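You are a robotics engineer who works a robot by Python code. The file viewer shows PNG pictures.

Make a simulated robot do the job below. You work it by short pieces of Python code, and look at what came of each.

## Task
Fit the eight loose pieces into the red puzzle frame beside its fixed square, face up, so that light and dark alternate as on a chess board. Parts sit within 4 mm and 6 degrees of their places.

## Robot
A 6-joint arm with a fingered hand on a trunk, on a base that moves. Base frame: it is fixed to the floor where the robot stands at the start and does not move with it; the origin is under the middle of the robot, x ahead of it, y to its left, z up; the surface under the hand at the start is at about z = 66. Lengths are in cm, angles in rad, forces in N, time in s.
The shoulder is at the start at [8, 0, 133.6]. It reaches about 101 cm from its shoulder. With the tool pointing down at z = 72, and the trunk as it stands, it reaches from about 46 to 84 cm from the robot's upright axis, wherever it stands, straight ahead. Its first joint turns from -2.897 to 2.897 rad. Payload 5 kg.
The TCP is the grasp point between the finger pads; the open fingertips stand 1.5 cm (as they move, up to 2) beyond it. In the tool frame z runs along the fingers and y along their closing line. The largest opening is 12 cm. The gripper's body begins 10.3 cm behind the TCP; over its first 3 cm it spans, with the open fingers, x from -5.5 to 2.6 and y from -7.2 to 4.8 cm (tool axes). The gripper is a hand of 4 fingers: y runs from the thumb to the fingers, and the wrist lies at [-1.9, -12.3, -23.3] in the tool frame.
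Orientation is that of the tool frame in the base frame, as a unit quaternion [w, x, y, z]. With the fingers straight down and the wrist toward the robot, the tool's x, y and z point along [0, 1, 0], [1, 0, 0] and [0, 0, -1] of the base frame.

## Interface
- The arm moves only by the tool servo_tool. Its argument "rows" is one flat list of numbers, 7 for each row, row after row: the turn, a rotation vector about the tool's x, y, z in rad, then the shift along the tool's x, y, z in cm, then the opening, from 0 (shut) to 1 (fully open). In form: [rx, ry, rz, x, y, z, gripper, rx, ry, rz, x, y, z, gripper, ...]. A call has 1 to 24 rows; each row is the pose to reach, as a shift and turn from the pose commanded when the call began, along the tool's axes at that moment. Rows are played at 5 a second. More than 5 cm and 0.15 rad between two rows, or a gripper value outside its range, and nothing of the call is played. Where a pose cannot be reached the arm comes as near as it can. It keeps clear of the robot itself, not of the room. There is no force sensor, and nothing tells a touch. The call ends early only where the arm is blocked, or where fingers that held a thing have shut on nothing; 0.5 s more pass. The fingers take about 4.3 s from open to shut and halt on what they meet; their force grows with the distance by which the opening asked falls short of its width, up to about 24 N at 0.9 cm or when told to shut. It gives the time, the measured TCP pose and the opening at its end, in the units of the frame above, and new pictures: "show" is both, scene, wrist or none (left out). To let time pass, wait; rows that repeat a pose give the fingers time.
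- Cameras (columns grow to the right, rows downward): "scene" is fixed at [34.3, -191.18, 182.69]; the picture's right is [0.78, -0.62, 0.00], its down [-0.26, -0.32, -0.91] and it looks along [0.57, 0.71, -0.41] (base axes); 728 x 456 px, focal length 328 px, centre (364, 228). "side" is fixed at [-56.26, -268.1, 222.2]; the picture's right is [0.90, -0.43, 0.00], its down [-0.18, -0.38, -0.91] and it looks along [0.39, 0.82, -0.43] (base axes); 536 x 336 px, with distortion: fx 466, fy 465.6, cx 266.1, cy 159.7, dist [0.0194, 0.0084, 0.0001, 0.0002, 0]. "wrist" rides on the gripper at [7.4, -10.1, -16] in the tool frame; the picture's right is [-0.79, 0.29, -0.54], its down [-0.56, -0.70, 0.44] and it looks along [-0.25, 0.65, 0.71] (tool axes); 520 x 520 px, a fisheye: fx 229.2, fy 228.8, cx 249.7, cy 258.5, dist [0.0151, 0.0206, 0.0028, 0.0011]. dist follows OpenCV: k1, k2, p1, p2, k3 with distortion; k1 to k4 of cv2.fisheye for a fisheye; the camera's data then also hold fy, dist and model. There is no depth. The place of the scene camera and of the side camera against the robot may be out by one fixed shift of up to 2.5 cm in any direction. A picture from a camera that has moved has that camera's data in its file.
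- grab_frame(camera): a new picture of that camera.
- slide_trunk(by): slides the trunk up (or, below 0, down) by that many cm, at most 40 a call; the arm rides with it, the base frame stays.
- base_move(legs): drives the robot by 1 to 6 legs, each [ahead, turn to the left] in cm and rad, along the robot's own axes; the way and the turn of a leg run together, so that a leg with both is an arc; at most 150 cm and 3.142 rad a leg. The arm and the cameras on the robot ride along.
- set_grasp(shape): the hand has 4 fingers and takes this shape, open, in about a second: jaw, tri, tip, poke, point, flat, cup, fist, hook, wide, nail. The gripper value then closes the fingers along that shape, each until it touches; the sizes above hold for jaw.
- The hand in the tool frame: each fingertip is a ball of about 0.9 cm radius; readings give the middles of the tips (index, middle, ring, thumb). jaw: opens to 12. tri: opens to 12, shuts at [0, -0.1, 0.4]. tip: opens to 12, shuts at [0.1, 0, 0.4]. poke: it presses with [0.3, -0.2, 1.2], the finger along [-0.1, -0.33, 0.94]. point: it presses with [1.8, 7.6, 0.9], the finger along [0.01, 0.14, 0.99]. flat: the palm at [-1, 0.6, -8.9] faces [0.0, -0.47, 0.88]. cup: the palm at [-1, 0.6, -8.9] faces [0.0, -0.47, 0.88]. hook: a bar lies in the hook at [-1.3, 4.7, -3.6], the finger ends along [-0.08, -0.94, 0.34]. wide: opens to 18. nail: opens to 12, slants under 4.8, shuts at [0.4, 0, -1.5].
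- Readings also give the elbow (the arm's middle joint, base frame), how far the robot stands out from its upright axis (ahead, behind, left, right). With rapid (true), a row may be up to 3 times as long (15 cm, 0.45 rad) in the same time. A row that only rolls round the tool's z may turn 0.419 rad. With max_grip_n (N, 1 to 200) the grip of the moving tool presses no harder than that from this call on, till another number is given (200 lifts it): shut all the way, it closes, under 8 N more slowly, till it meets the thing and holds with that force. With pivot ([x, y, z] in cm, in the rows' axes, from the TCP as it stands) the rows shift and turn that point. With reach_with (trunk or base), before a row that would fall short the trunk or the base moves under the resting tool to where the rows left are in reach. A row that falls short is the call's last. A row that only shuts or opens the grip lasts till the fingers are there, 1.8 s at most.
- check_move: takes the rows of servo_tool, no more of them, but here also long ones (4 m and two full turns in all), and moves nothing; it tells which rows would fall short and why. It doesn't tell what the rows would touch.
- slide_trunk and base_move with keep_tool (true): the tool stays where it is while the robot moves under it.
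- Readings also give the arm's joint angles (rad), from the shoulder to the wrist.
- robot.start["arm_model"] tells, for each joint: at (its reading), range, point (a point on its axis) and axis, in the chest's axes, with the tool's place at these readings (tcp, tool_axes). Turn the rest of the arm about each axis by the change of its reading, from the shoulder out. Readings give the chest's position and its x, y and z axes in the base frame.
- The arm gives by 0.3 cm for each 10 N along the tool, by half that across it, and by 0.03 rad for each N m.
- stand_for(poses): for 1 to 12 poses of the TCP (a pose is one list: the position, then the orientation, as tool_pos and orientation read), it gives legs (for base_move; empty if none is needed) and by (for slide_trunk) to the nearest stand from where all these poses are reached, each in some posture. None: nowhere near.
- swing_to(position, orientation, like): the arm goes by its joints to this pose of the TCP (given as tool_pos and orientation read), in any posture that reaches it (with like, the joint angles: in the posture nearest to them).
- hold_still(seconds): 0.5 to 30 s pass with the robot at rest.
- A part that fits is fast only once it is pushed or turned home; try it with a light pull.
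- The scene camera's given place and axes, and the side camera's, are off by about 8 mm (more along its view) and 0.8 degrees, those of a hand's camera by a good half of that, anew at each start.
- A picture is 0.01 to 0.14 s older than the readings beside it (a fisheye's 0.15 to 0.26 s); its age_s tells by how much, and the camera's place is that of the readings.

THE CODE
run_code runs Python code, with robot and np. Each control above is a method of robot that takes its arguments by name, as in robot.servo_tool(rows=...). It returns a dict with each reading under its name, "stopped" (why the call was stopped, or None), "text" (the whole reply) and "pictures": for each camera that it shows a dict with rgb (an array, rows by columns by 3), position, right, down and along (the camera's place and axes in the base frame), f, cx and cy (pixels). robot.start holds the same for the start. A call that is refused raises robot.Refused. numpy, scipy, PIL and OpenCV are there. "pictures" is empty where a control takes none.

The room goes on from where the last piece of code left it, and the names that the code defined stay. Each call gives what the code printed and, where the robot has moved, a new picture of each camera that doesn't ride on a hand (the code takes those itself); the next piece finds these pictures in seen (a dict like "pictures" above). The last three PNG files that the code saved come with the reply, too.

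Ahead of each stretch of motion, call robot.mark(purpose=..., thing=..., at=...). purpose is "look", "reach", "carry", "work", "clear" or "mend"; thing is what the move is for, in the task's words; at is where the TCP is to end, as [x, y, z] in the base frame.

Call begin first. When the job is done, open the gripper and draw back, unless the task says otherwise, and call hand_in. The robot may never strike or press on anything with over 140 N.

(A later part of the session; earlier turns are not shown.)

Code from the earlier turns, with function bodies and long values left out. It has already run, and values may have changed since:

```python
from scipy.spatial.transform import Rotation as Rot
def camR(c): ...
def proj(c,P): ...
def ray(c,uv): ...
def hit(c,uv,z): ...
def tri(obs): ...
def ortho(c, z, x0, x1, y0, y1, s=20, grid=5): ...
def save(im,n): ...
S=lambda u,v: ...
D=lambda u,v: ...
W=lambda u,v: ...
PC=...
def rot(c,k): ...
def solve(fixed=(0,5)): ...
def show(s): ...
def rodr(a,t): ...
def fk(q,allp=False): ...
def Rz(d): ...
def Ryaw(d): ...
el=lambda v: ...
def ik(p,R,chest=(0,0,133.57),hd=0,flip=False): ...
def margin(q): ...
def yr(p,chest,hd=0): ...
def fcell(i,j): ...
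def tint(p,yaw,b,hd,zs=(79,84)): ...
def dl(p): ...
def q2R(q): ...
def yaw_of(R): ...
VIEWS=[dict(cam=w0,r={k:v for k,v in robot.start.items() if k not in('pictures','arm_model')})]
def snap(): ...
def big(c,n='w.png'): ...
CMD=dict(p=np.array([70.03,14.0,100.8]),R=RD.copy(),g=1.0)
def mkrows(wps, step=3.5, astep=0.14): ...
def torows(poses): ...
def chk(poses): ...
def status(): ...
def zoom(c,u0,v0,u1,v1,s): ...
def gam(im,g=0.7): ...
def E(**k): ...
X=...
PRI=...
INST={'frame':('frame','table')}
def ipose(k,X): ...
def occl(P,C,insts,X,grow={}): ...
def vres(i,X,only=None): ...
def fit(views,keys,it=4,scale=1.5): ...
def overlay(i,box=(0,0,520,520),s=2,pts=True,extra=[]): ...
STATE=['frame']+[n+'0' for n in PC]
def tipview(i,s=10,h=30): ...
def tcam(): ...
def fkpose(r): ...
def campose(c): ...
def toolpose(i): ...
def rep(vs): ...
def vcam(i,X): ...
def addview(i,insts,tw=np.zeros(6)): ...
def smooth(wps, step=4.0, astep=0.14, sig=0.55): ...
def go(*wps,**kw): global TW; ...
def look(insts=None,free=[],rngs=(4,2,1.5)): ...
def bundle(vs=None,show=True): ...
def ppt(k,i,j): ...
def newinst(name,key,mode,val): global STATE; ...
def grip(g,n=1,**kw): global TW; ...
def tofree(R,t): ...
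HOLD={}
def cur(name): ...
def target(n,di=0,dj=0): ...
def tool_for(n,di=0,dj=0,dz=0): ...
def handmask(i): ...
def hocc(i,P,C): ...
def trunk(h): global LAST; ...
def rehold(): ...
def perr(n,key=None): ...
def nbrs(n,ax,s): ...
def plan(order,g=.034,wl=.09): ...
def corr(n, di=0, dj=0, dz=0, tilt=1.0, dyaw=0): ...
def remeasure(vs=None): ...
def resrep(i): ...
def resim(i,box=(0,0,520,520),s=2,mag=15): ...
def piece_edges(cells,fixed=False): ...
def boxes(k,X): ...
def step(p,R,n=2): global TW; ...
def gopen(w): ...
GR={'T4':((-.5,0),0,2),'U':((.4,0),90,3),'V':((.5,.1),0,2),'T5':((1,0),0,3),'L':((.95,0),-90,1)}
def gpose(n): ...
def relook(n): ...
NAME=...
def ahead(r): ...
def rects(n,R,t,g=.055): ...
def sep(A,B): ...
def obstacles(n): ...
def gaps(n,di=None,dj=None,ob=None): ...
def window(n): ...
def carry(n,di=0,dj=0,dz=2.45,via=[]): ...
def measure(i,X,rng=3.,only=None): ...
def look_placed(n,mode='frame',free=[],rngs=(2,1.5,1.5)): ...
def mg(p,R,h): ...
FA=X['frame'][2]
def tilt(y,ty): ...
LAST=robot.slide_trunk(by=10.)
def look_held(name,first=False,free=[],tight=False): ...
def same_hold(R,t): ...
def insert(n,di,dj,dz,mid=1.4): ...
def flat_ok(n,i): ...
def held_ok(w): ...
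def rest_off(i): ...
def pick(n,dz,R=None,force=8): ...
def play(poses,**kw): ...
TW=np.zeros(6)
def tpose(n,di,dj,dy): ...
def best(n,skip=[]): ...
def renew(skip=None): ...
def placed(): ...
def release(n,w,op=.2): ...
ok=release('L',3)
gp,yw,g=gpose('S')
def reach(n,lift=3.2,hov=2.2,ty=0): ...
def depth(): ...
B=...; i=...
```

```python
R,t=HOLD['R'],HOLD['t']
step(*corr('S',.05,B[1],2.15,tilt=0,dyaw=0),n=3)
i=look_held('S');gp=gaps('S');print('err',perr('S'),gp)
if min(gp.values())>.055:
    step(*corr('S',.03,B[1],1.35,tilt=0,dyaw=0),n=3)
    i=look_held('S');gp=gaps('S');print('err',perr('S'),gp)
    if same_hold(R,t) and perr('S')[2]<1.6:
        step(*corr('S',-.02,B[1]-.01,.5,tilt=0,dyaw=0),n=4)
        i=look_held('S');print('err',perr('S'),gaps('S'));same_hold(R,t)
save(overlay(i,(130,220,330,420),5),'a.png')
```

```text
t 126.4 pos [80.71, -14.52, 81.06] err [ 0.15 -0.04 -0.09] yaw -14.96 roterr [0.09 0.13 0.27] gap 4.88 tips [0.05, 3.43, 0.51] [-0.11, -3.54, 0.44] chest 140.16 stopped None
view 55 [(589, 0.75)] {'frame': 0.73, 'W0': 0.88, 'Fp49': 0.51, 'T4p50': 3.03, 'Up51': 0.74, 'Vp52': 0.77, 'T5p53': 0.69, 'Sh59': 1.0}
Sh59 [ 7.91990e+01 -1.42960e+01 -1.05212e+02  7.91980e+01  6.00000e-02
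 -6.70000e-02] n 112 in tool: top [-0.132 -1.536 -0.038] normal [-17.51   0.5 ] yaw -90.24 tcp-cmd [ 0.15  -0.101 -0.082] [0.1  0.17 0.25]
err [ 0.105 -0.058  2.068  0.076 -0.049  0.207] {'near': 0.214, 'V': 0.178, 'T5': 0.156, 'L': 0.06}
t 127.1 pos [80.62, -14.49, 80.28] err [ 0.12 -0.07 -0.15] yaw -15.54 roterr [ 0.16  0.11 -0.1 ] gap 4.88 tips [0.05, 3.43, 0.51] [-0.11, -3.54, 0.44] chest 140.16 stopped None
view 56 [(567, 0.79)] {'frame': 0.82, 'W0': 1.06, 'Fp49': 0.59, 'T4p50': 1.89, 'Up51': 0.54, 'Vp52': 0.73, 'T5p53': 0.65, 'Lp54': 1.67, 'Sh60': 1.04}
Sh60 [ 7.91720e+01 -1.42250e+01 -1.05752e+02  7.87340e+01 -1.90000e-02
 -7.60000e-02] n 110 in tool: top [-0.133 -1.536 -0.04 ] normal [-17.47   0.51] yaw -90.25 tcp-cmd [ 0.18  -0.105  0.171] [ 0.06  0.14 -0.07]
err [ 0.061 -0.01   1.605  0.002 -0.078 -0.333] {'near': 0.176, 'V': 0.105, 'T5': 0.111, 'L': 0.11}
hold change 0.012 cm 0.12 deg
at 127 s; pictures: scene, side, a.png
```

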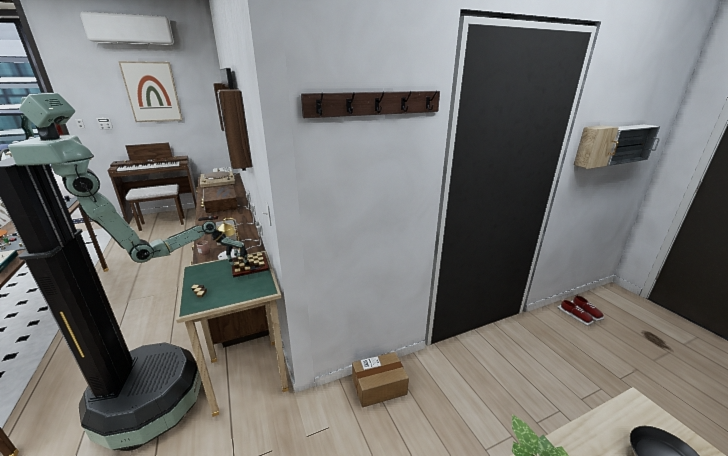

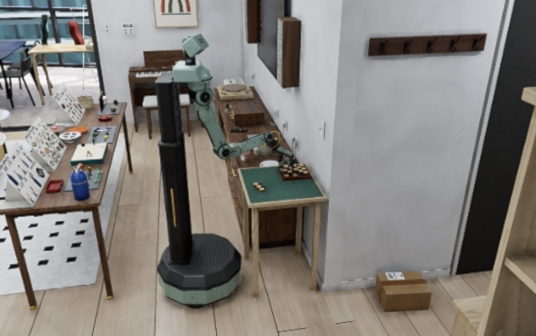

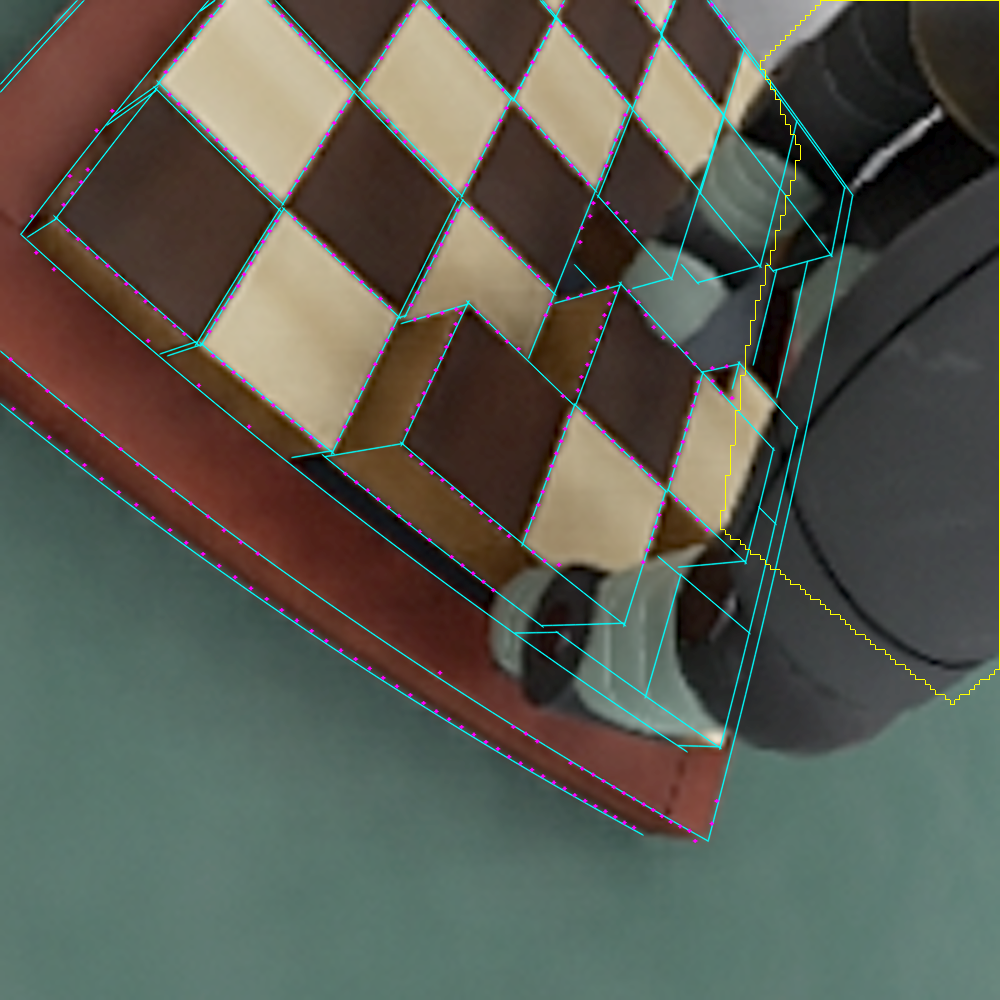

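```python
def step(p,R,n=2):
    global TW
    a,Ra=CMD['p'].copy(),CMD['R'];rv=Rot.from_matrix(Ra.T@R).as_rotvec();TW=np.r_[0,0,0,(a-p)*.3]
    return play([(a+(p-a)*t,Ra@Rot.from_rotvec(rv*t).as_matrix(),CMD['g']) for t in 1-(1-np.linspace(0,1,n+2)[1:])**2.3])
p,Rc=corr('S',-.03,-.02,.5,tilt=0,dyaw=-.2);p[2]=VIEWS[55]['cmd']['p'][2]-(2.068-.5)
step(p,Rc,n=4)
i=look_held('S');print('err',perr('S'),gaps('S'));same_hold(R,t);save(overlay(i,(130,220,330,420),5),'a.png')
```

```text
t 128.3 pos [80.63, -14.48, 79.56] err [ 0.22 -0.08 -0.02] yaw -15.38 roterr [ 0.16  0.13 -0.08] gap 4.86 tips [0.05, 3.43, 0.51] [-0.11, -3.54, 0.44] chest 140.16 stopped None
view 57 [(551, 0.77)] {'frame': 0.89, 'W0': 1.09, 'Fp49': 0.52, 'T4p50': 0.45, 'Up51': 0.46, 'Vp52': 0.8, 'T5p53': 0.64, 'Sh61': 0.9}
Sh61 [ 7.90700e+01 -1.41660e+01 -1.05636e+02  7.77540e+01  2.00000e-03
  1.00000e-02] n 89 in tool: top [-0.126 -1.555 -0.071] normal [-17.44   0.58] yaw -90.19 tcp-cmd [ 0.187 -0.08   0.013] [ 0.09  0.15 -0.15]
err [-0.053  0.022  0.623 -0.     0.01  -0.218] {'near': 0.065, 'V': 0.078, 'T5': 0.079, 'L': 0.063}
hold change 0.050 cm 0.13 deg
at 128 s; pictures: scene, side, a.png
```

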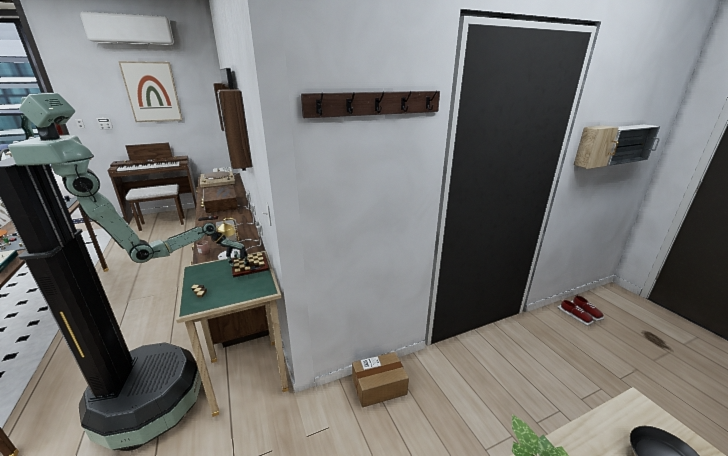

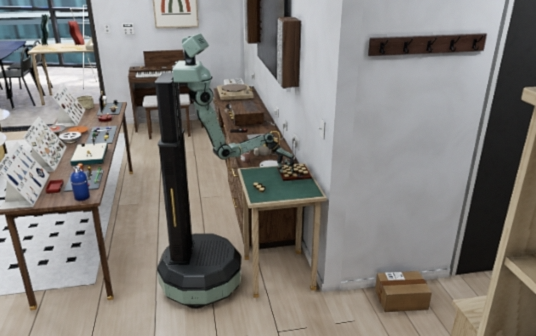

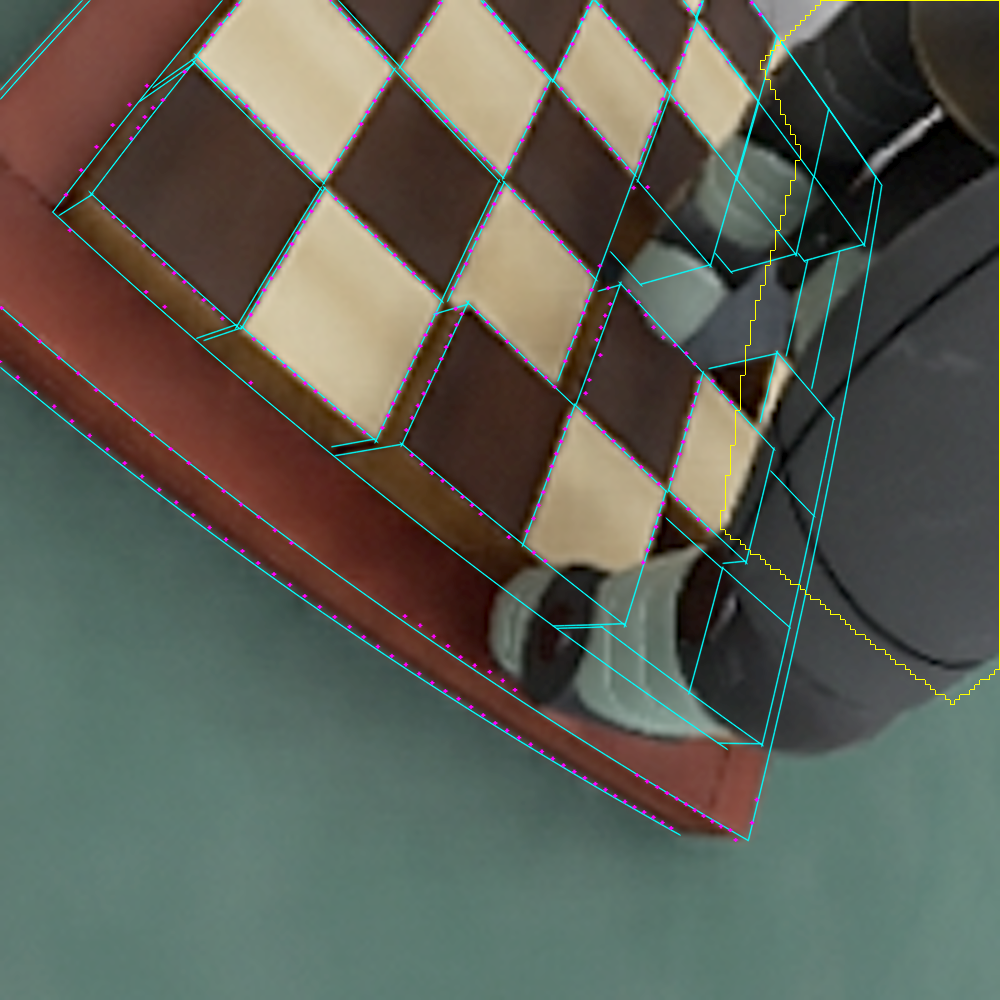

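```python
GR['W']=((.1,.5),90,2)
if release('S',2):
    i=reach('W');save(overlay(i,(130,200,330,420),5),'b.png');B=best('W');window('W')
```

```text
t 129.8 pos [80.62, -14.48, 79.54] err [ 0.21 -0.08 -0.04] yaw -15.54 roterr [ 0.16  0.11 -0.24] gap 5.83 tips [0.03, 3.81, 0.47] [0.09, -3.98, 0.41] chest 140.16 stopped None
view 58 [(511, 0.63)] [-0.001   0.0007 -0.0004 -0.0457 -0.0898  0.0178  0.05  ]
Sp68 [-0.023 -0.043  0.     0.     0.    -0.096] n 53 res 0.74
{'near': 0.098, 'V': 0.129, 'T5': 0.13, 'L': 0.091}
{'F': [0.08, -0.034, 0.08], 'T4': [0.009, 0.018, 0.106], 'U': [0.08, -0.061, 0.198], 'V': [0.058, 0.011, 0.562], 'T5': [0.137, -0.003, 0.293], 'L': [-0.025, -0.026, -0.117], 'S': [-0.023, -0.043, -0.096]}
t 132.9 pos [55.82, -23.49, 80.49] err [ 0.15  0.02 -0.01] yaw 49.40 roterr [ 0.2  -0.44 -0.05] gap 6.96 tips [0.03, 4.32, 0.49] [0.09, -4.49, 0.43] chest 140.16 stopped None
view 59 [(156, 0.43)] [ 0.     -0.0003 -0.0006  0.0166 -0.0216  0.0101  0.1591]
Wt69 [ 54.53  -24.444 -40.701] moved [-0.017 -0.056 -0.146] n 140
W best [-0.003 -0.026  0.   ] gap 0.096
W best 0.090 i [-0.12  0.1 ] j [-0.12  0.06]
at 133 s; pictures: scene, side, a.png, b.png
```

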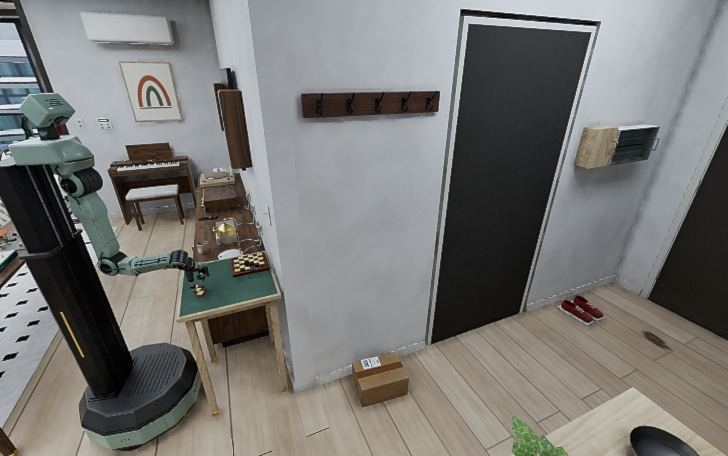

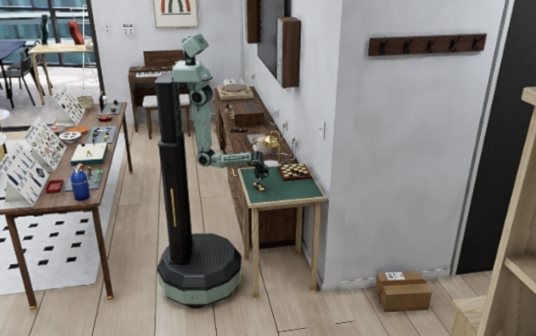

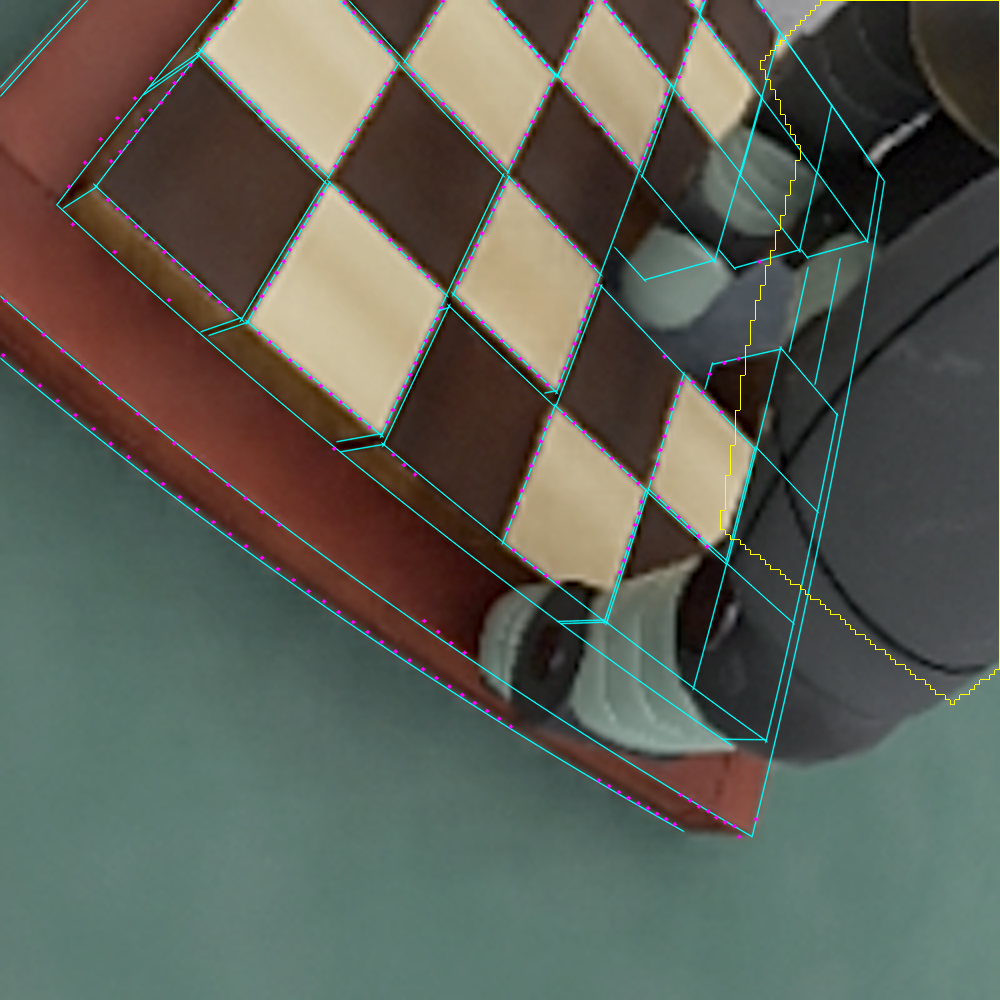

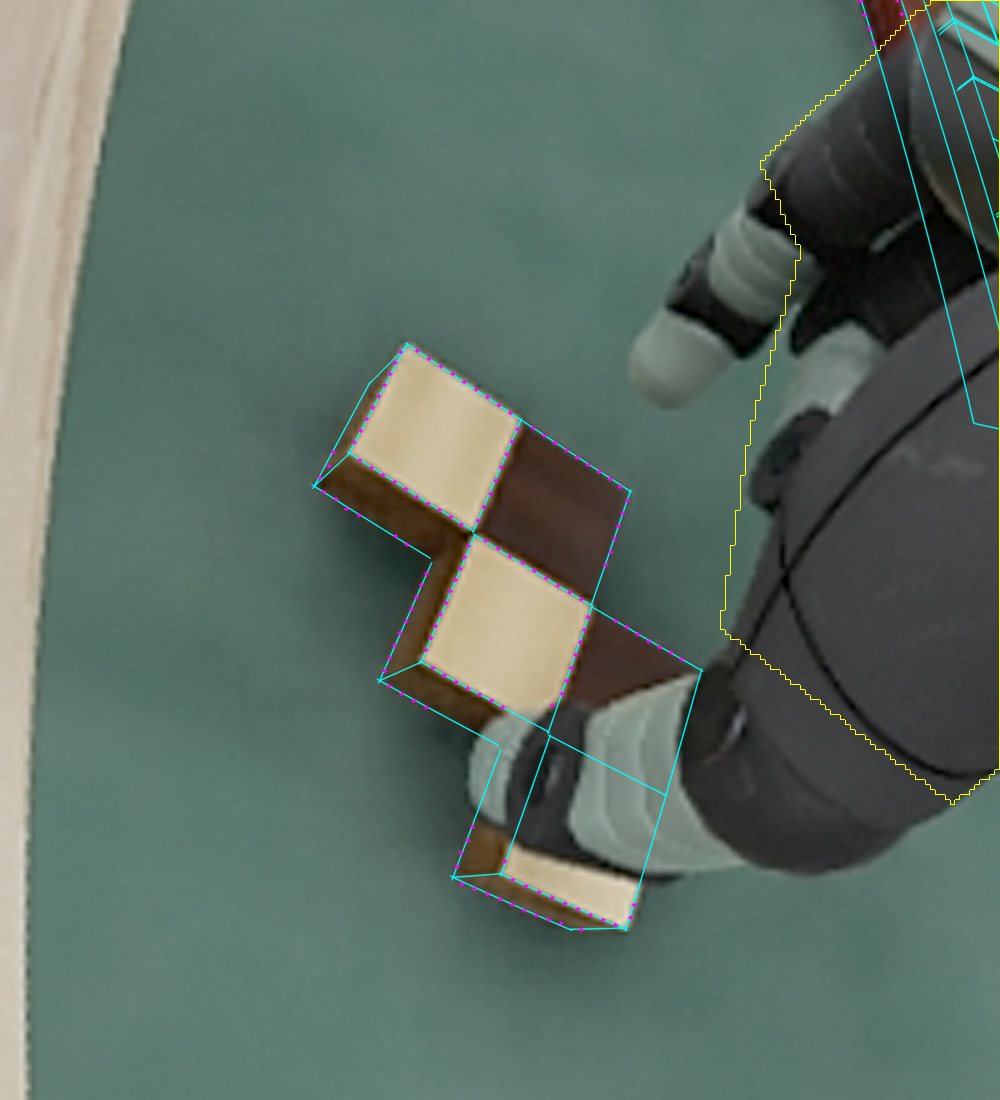

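```python
i=pick('W',-.05);save(overlay(i,(150,230,330,400),6),'a.png')
if held_ok(2):
    print('depth',depth())
    if min(depth())>.3:
        i=carry('W',B[0]-.1,B[1]-.03,dz=2.6);save(overlay(i,(60,140,400,520),3),'b.png')
        bundle();rehold();placed();print(perr('W'),depth());B=best('W')
```

```text
t 134.1 pos [55.57, -23.59, 78.25] err [ 0.03  0.01 -0.06] yaw 49.40 roterr [ 0.28 -0.23  0.1 ] gap 6.96 tips [0.03, 4.32, 0.49] [0.09, -4.49, 0.43] chest 140.16 stopped None
view 60 [(151, 0.56)] [ 0.0003 -0.0004 -0.0005  0.0174 -0.0162  0.017   0.1145]
Wt70 [ 54.501 -24.427 -40.619] moved [-0.028  0.016  0.082] n 133
height error 0.03
t 135.8 pos [55.58, -23.6, 78.26] err [ 0.04 -0.   -0.05] yaw 49.40 roterr [ 0.14 -0.29  0.1 ] gap 4.82 tips [0.01, 3.24, 0.5] [0.06, -3.65, 0.24] chest 140.16 stopped None
view 61 [(160, 0.55)] {'frame': 0.48, 'Wh71': 0.56}
Wh71 [ 5.4344e+01 -2.4585e+01 -4.0986e+01  7.6441e+01  2.7400e-01 -3.0000e-03] n 142 in tool: top [ 0.273 -1.558 -0.116] normal [-0.29  0.09] yaw -90.38 tcp-cmd [ 0.021  0.009 -0.048] [ 0.15 -0.28  0.09]
depth [0.61, 0.36]
t 141.8 pos [85.75, -20.64, 81.42] err [ 0.07 -0.04 -0.13] yaw -104.82 roterr [-0.17  0.07  0.22] gap 4.82 tips [0.01, 3.24, 0.5] [0.06, -3.65, 0.24] chest 140.16 stopped None
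view 62 [(819, 1.05)] {'frame': 1.24, 'Fp62': 1.04, 'T4p63': 1.12, 'Up64': 0.87, 'Vp65': 1.2, 'T5p66': 1.5, 'Lp67': 0.61, 'Sp68': 1.41, 'Wh72': 0.59}
Wh72 [ 8.63550e+01 -1.92490e+01  1.65294e+02  7.96510e+01  1.09000e-01
 -3.98000e-01] n 149 in tool: top [ 0.233 -1.554 -0.085] normal [-0.76  0.43] yaw -89.99 tcp-cmd [ 0.038 -0.098 -0.045] [-0.1   0.15  0.32]
err [-0.069 -0.144  2.514  0.209 -0.356  0.713] {'right': -0.03, 'F': 0.194, 'T4': 0.153, 'T5': 0.268, 'L': -0.048, 'S': 0.004}
dims [ 2.79970e+00  3.95000e-02  1.92810e+00  8.46900e+00  1.00136e+01
  1.79460e+00  7.60300e-01  5.90000e-02  1.90000e-02 -2.00000e-04
  1.62000e-02  4.15000e-02] [0.0011 0.0009 0.0036 0.0032 0.0037 0.0048 0.0044 0.0016 0.0008 0.0038
 0.0079 0.0011]
z0 [76.3532] [0.0151]
he [-0.0031  0.0037 -0.0046 -0.1989 -0.0876  0.1414] [0.0005 0.0004 0.0003 0.0121 0.0109 0.0151]
frame [ 86.2438 -14.717  -15.4098] [0.0068 0.0068 0.0205]
{'F': [0.059, -0.032, 0.003], 'T4': [-0.003, -0.003, 0.063], 'U': [0.054, -0.054, 0.177], 'V': [0.028, 0.029, 0.479], 'T5': [0.102, 0.018, 0.229], 'L': [-0.03, -0.026, -0.146], 'S': [-0.062, -0.015, -0.007]}
[-0.09  -0.136  2.54   0.159 -0.413  0.673] [0.53, 0.32]
W best [-0.014 -0.023  0.   ] gap 0.101
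at 142 s; pictures: scene, side, a.png, b.png
```

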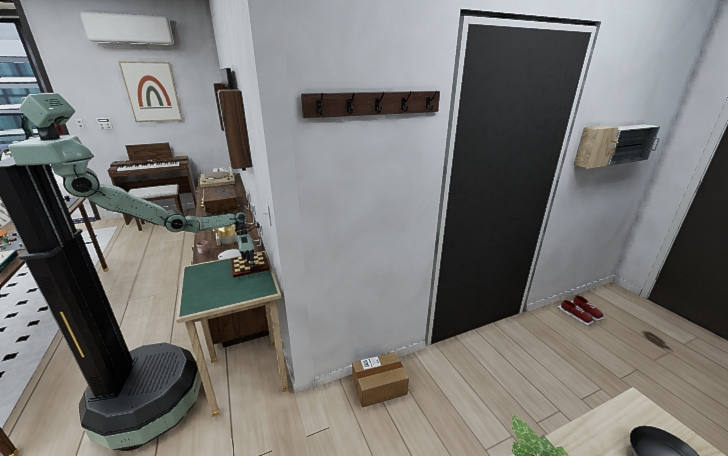

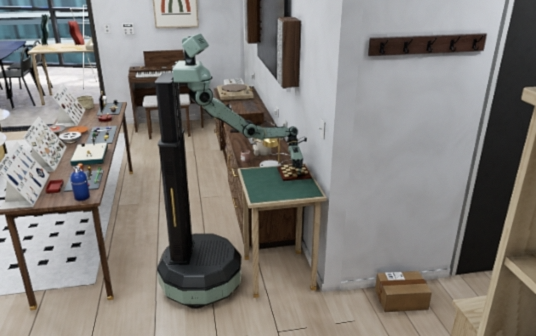

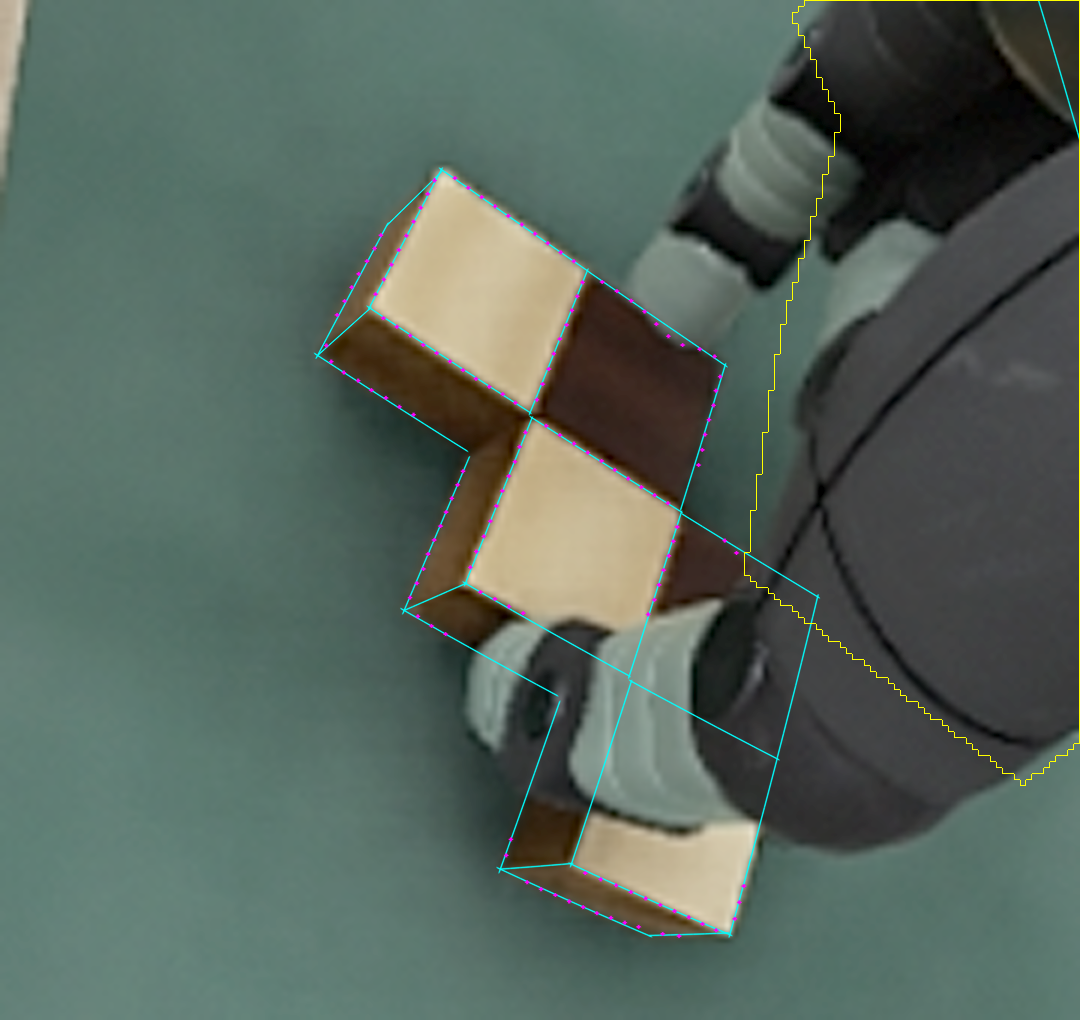

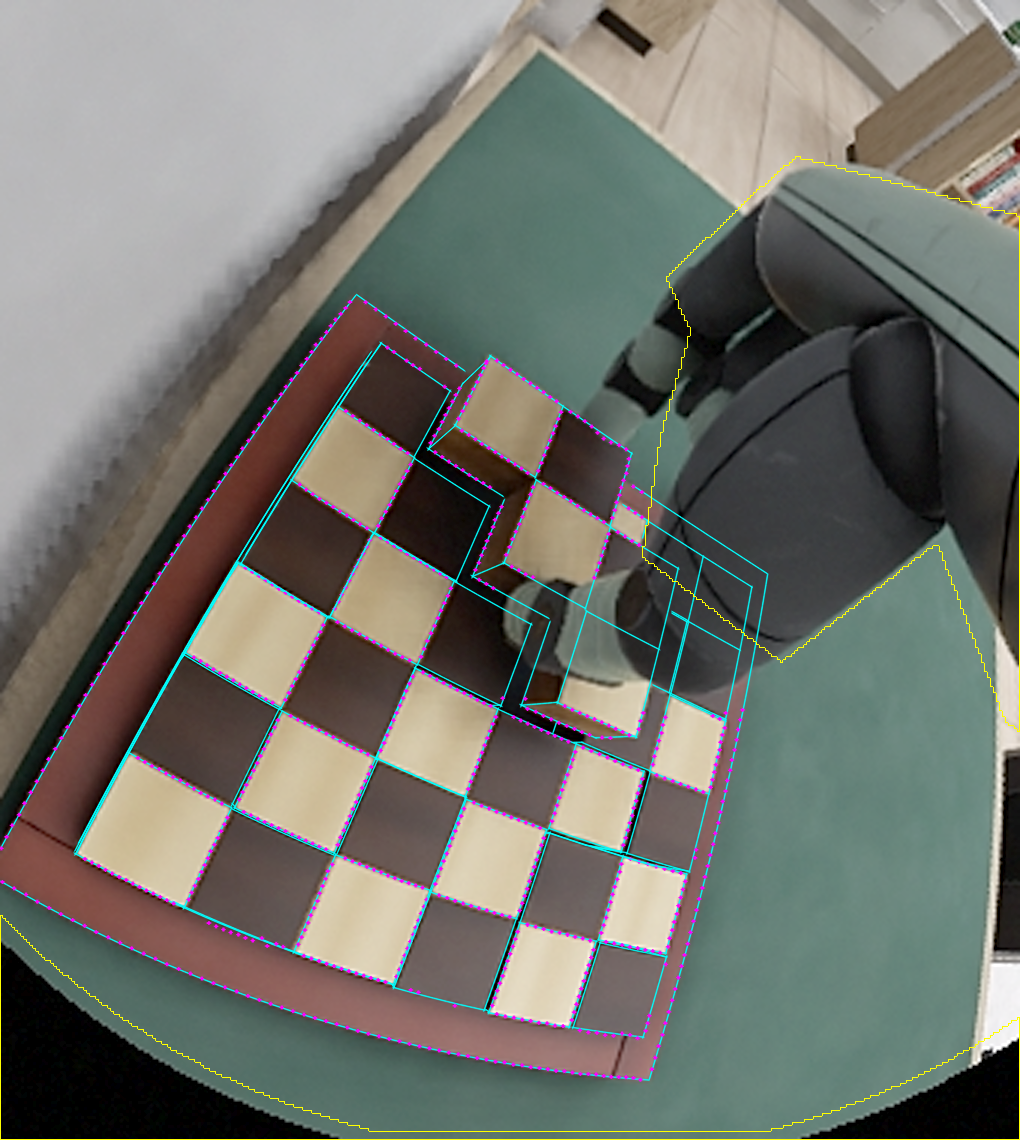

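```python
R,t=HOLD['R'],HOLD['t']
step(*corr('W',B[0],B[1]+.01,2.17,tilt=.5,dyaw=0),n=3)
i=look_held('W');gp=gaps('W');print('err',perr('W'),gp,X['v%d'%i][6])
if min(gp.values())>.05:
    step(*corr('W',B[0],B[1]+.02,1.25,tilt=0,dyaw=perr('W')[5]*.5),n=4)
    i=look_held('W');gp=gaps('W');print('err',perr('W'),gp,X['v%d'%i][6]);same_hold(R,t)
save(overlay(i,(130,220,330,420),5),'a.png')
```

```text
t 142.9 pos [85.87, -20.47, 81.25] err [0.09 0.03 0.07] yaw -105.74 roterr [-0.15 -0.15 -0.03] gap 4.82 tips [0.01, 3.24, 0.5] [0.06, -3.65, 0.24] chest 140.16 stopped None
view 63 [(815, 0.76)] {'frame': 0.7, 'Fp62': 0.86, 'T4p63': 0.59, 'Up64': 0.8, 'Vp65': 0.97, 'T5p66': 1.17, 'Lp67': 0.59, 'Sp68': 0.56, 'Wh73': 0.58}
Wh73 [ 8.65000e+01 -1.91490e+01  1.64179e+02  7.92420e+01 -1.10000e-02
 -4.44000e-01] n 141 in tool: top [ 0.215 -1.544 -0.059] normal [-0.74  0.39] yaw -89.99 tcp-cmd [ 0.073 -0.074 -0.06 ] [-0.16 -0.15 -0.12]
err [ 2.100e-02 -1.000e-03  2.123e+00  1.090e-01 -4.300e-01 -4.110e-01] {'right': 0.09, 'F': 0.073, 'T4': 0.071, 'T5': 0.098, 'L': 0.14, 'S': 0.188} 0.005958131205356019
t 144.1 pos [85.89, -20.53, 80.24] err [ 0.14 -0.04 -0.07] yaw -105.74 roterr [-0.06 -0.28 -0.23] gap 4.82 tips [0.01, 3.24, 0.5] [-0.13, -3.61, 0.35] chest 140.16 stopped None
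view 64 [(800, 0.78)] {'frame': 0.62, 'Fp62': 0.88, 'T4p63': 0.79, 'Up64': 0.87, 'Vp65': 1.18, 'T5p66': 0.78, 'Lp67': 0.76, 'Sp68': 0.79, 'Wh74': 0.69}
Wh74 [ 86.455 -19.072 164.347  78.414   0.368  -0.597] n 105 in tool: top [ 0.204 -1.539 -0.067] normal [-0.78  0.72] yaw -89.82 tcp-cmd [ 0.065 -0.016 -0.024] [-0.09 -0.17 -0.33]
err [-0.041  0.06   1.29   0.514 -0.476 -0.243] {'right': 0.165, 'F': 0.015, 'T4': 0.052, 'T5': 0.047, 'L': 0.088, 'S': 0.128} -0.03775371137205483
hold change 0.015 cm 0.34 deg
at 144 s; pictures: scene, side, a.png
```

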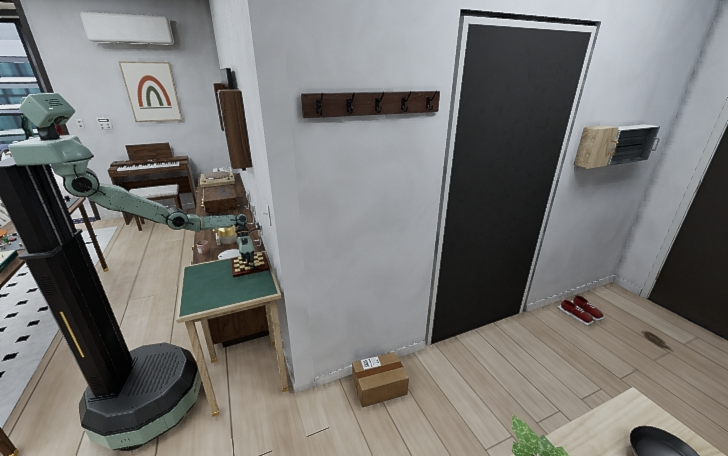

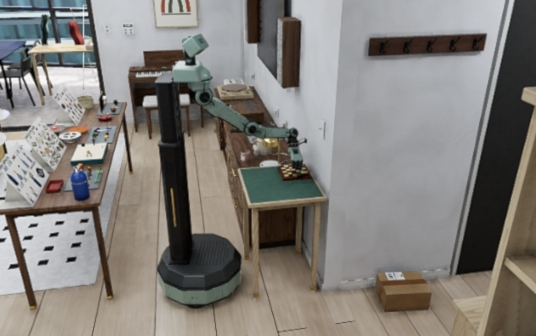

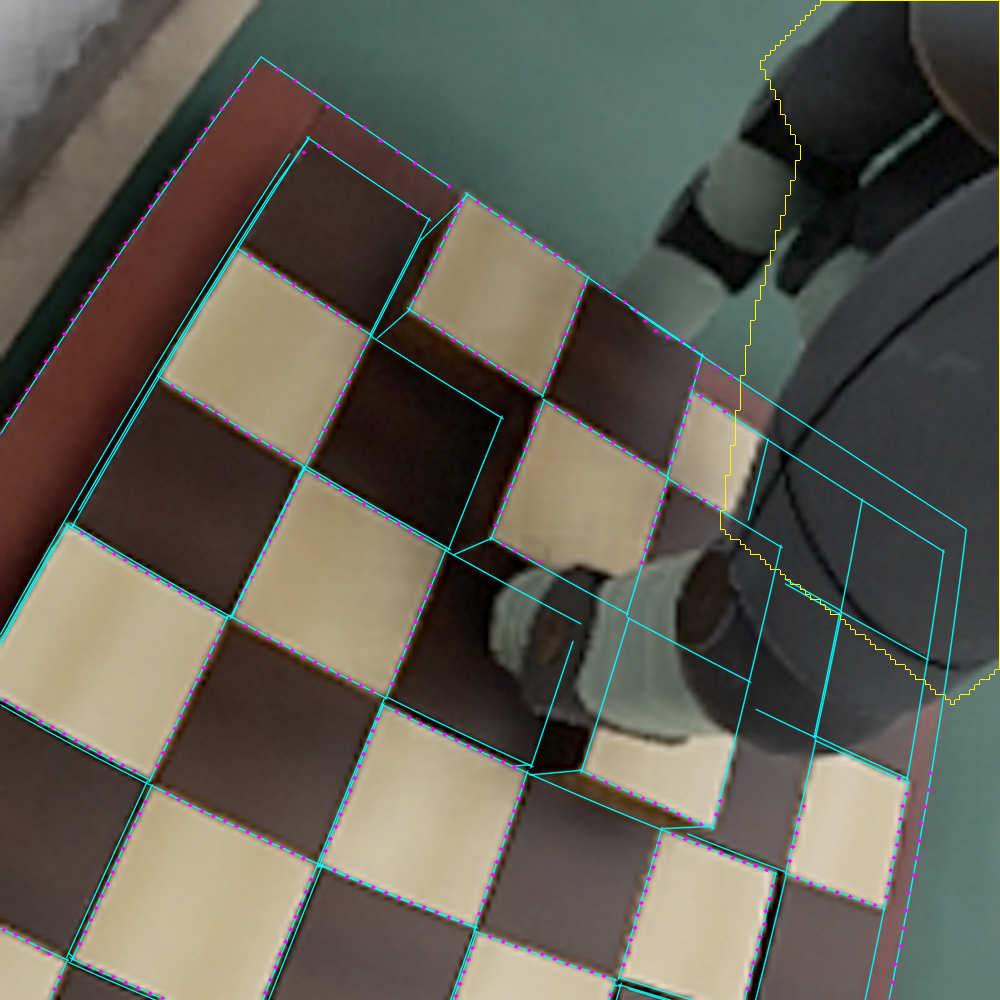

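```python
print(release('W',2));i=len(VIEWS)-1
save(gam(zoom(VIEWS[i]['cam'],60,200,380,520,3)),'b.png')
```

```text
t 145.4 pos [85.85, -20.54, 80.19] err [ 0.1  -0.05 -0.12] yaw -105.74 roterr [-0.04 -0.16 -0.23] gap 5.91 tips [-0.08, 3.78, 0.5] [-0.07, -4.28, 0.34] chest 140.16 stopped None
view 65 [(803, 0.69)] [-0.0009  0.0002 -0.001  -0.0055 -0.0276 -0.0202  0.05  ]
Wp82 [ 0.002 -0.059  0.     0.     0.    -0.065] n 87 res 0.90
{'right': 0.061, 'F': 0.147, 'T4': 0.097, 'T5': 0.172, 'L': 0.123, 'S': 0.184}
{'F': [0.054, -0.026, -0.08], 'T4': [-0.01, -0.014, -0.065], 'U': [0.044, -0.051, 0.121], 'V': [-0.002, 0.032, 0.481], 'T5': [0.083, 0.012, 0.182], 'L': [-0.084, -0.054, -0.35], 'S': [-0.088, -0.024, 0.217], 'W': [0.002, -0.059, -0.065]}
True
at 145 s; pictures: scene, side, a.png, b.png
```

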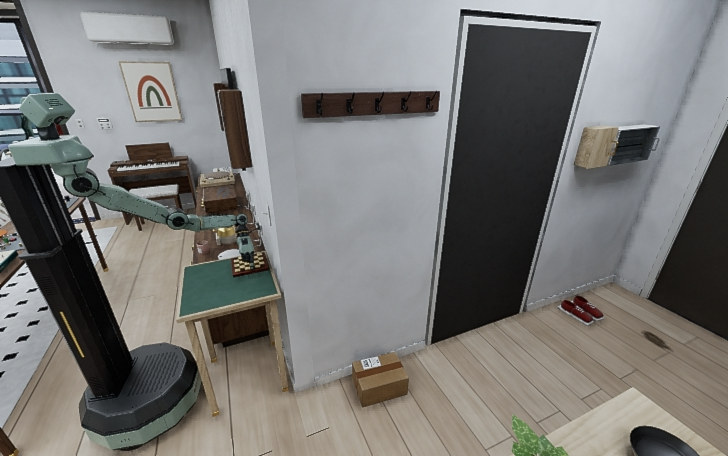

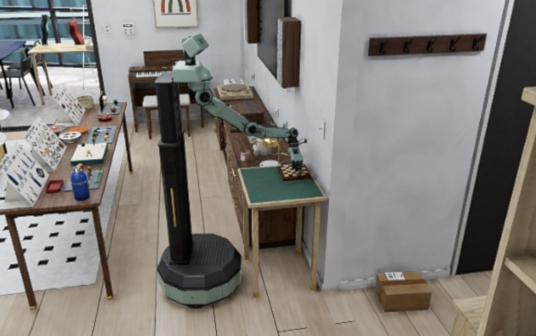

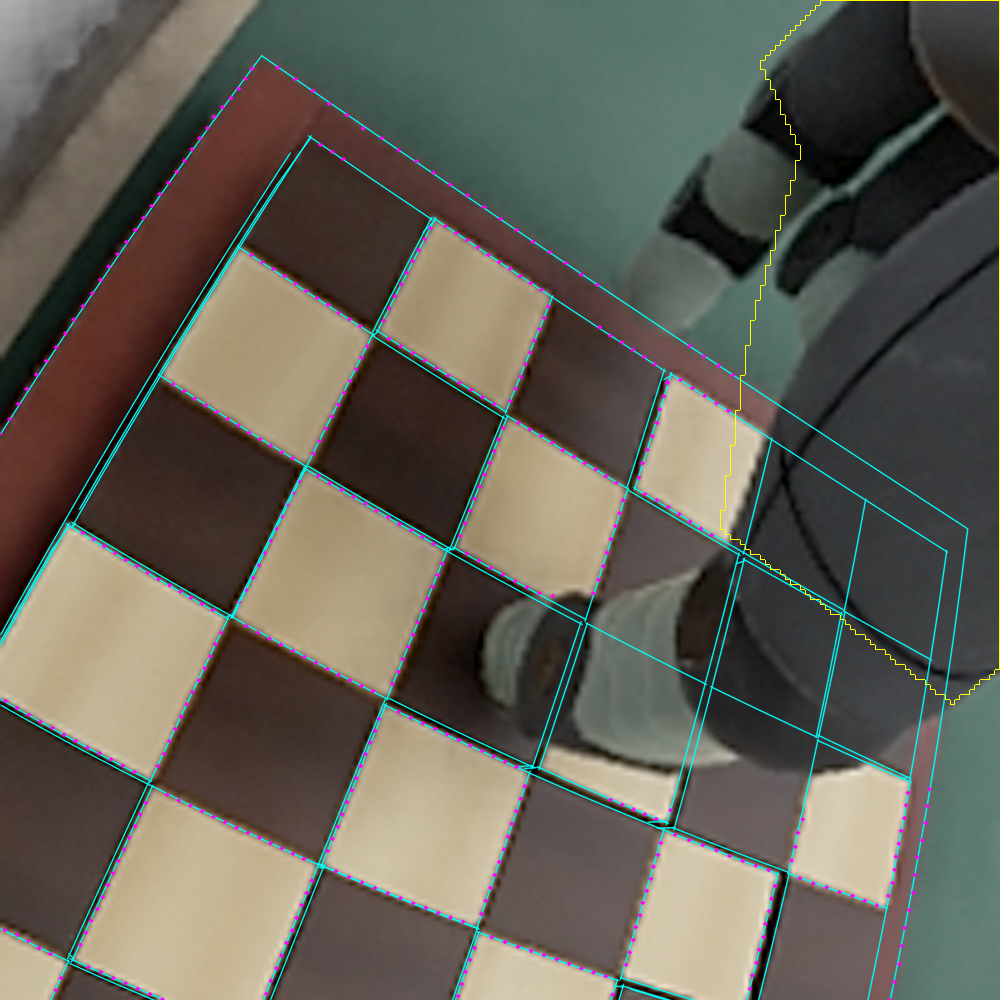

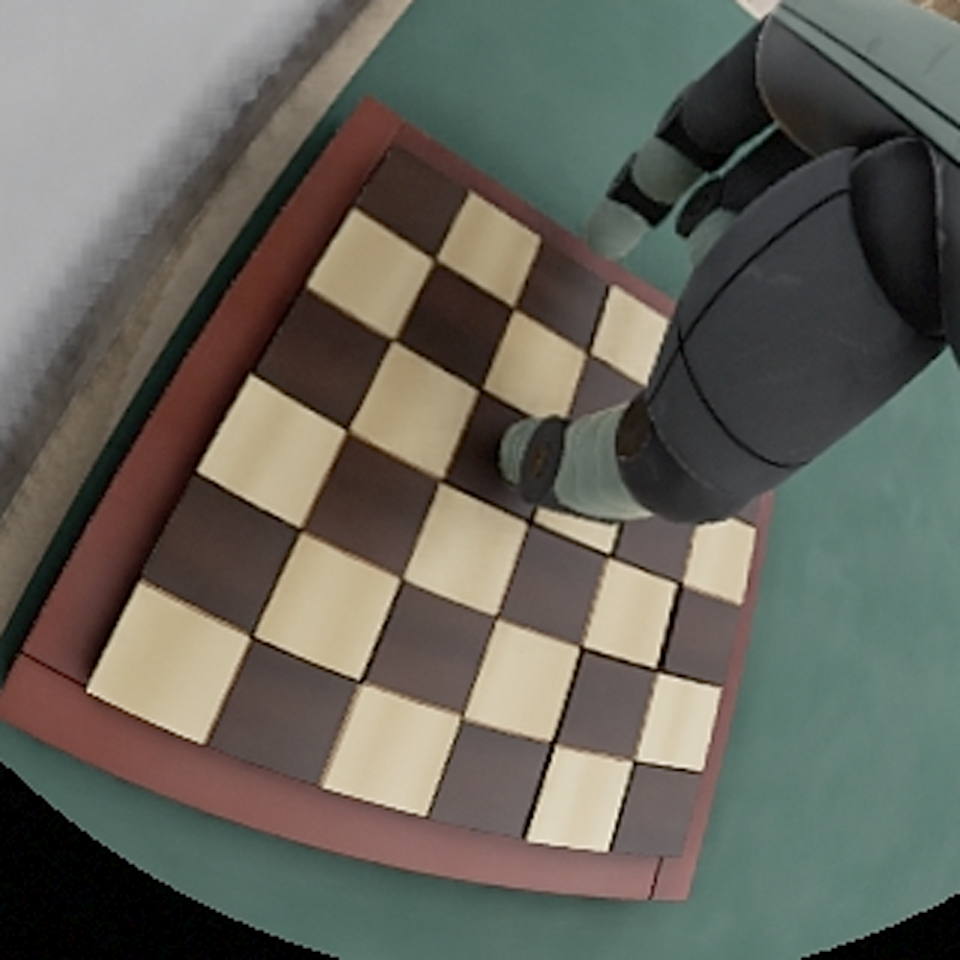

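```python
robot.mark(purpose='clear',thing='finished puzzle',at=[74,-20,91])
go((CMD['p']+[0,0,3],CMD['R'],None,1.6),([74,-20,91],-85,1.0))
i=look(free=renew());placed();print(LAST['finger_gap'])
c=vcam(i,X);save(ortho(c,X['z0'][0]+X['dims'][6]+X['dims'][2],71,101,-30,0,30,0),'a.png');big(c,'w.png')
print({INST[k][0]:round(1.48*float(np.median(abs(vres(i,X,[k])))),2) for k in VIEWS[i]['obs']})
# heights and tilts from the last two views
for n in PC:
    k=cur(n);newinst(n,n+'z','free',[*X[k],X['z0'][0]+X['dims'][6],0,0]);PRI[n+'z']=(X[n+'z'].copy(),np.array([1,1,10,1,10,10.]))
for j in(i-1,i): VIEWS[j]['insts']=list(STATE);VIEWS[j]['obs']={};measure(j,X,1.5)
fit([i-1,i],[n+'z' for n in PC])
for n in PC: print(n,perr(n).round(2))
```

```text
t 148.5 pos [74.01, -20.14, 91.03] err [ 0.01 -0.14  0.03] yaw -85.19 roterr [ 0.   -0.11 -0.19] gap 10.92 tips [-0.09, 6.59, 0.32] [-0.06, -6.68, 0.36] chest 140.16 stopped None
view 66 [(722, 0.4)] [-0.0004  0.      0.0006  0.0071 -0.0102 -0.0317  0.0219]
{'F': [0.077, -0.042, -0.289], 'T4': [0.011, -0.021, -0.108], 'U': [0.08, -0.073, 0.043], 'V': [0.051, 0.02, 0.442], 'T5': [0.128, -0.002, 0.127], 'L': [-0.038, -0.053, -0.371], 'S': [-0.038, -0.028, 0.034], 'W': [0.026, -0.058, -0.143]}
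10.92
{'frame': 0.6, 'F': 0.34, 'T4': 0.37, 'U': 0.32, 'V': 0.34, 'T5': 0.41, 'L': 0.44, 'S': 0.33, 'W': 0.37}
F [ 0.07 -0.02  0.02  0.32 -0.34 -0.13]
T4 [ 0.   -0.    0.03  0.07 -0.16 -0.09]
U [ 0.06 -0.06  0.04  0.01 -0.2   0.11]
W [ 0.03 -0.02  0.02  0.78 -0.54 -0.14]
V [ 0.08 -0.    0.07 -0.7  -1.    0.44]
T5 [ 0.12  0.02  0.05  0.26 -0.32  0.2 ]
L [-0.02 -0.04  0.    0.42 -0.9   0.01]
S [-0.02  0.01  0.07  0.75 -0.58 -0.01]
at 149 s; pictures: scene, side, a.png, w.png
```

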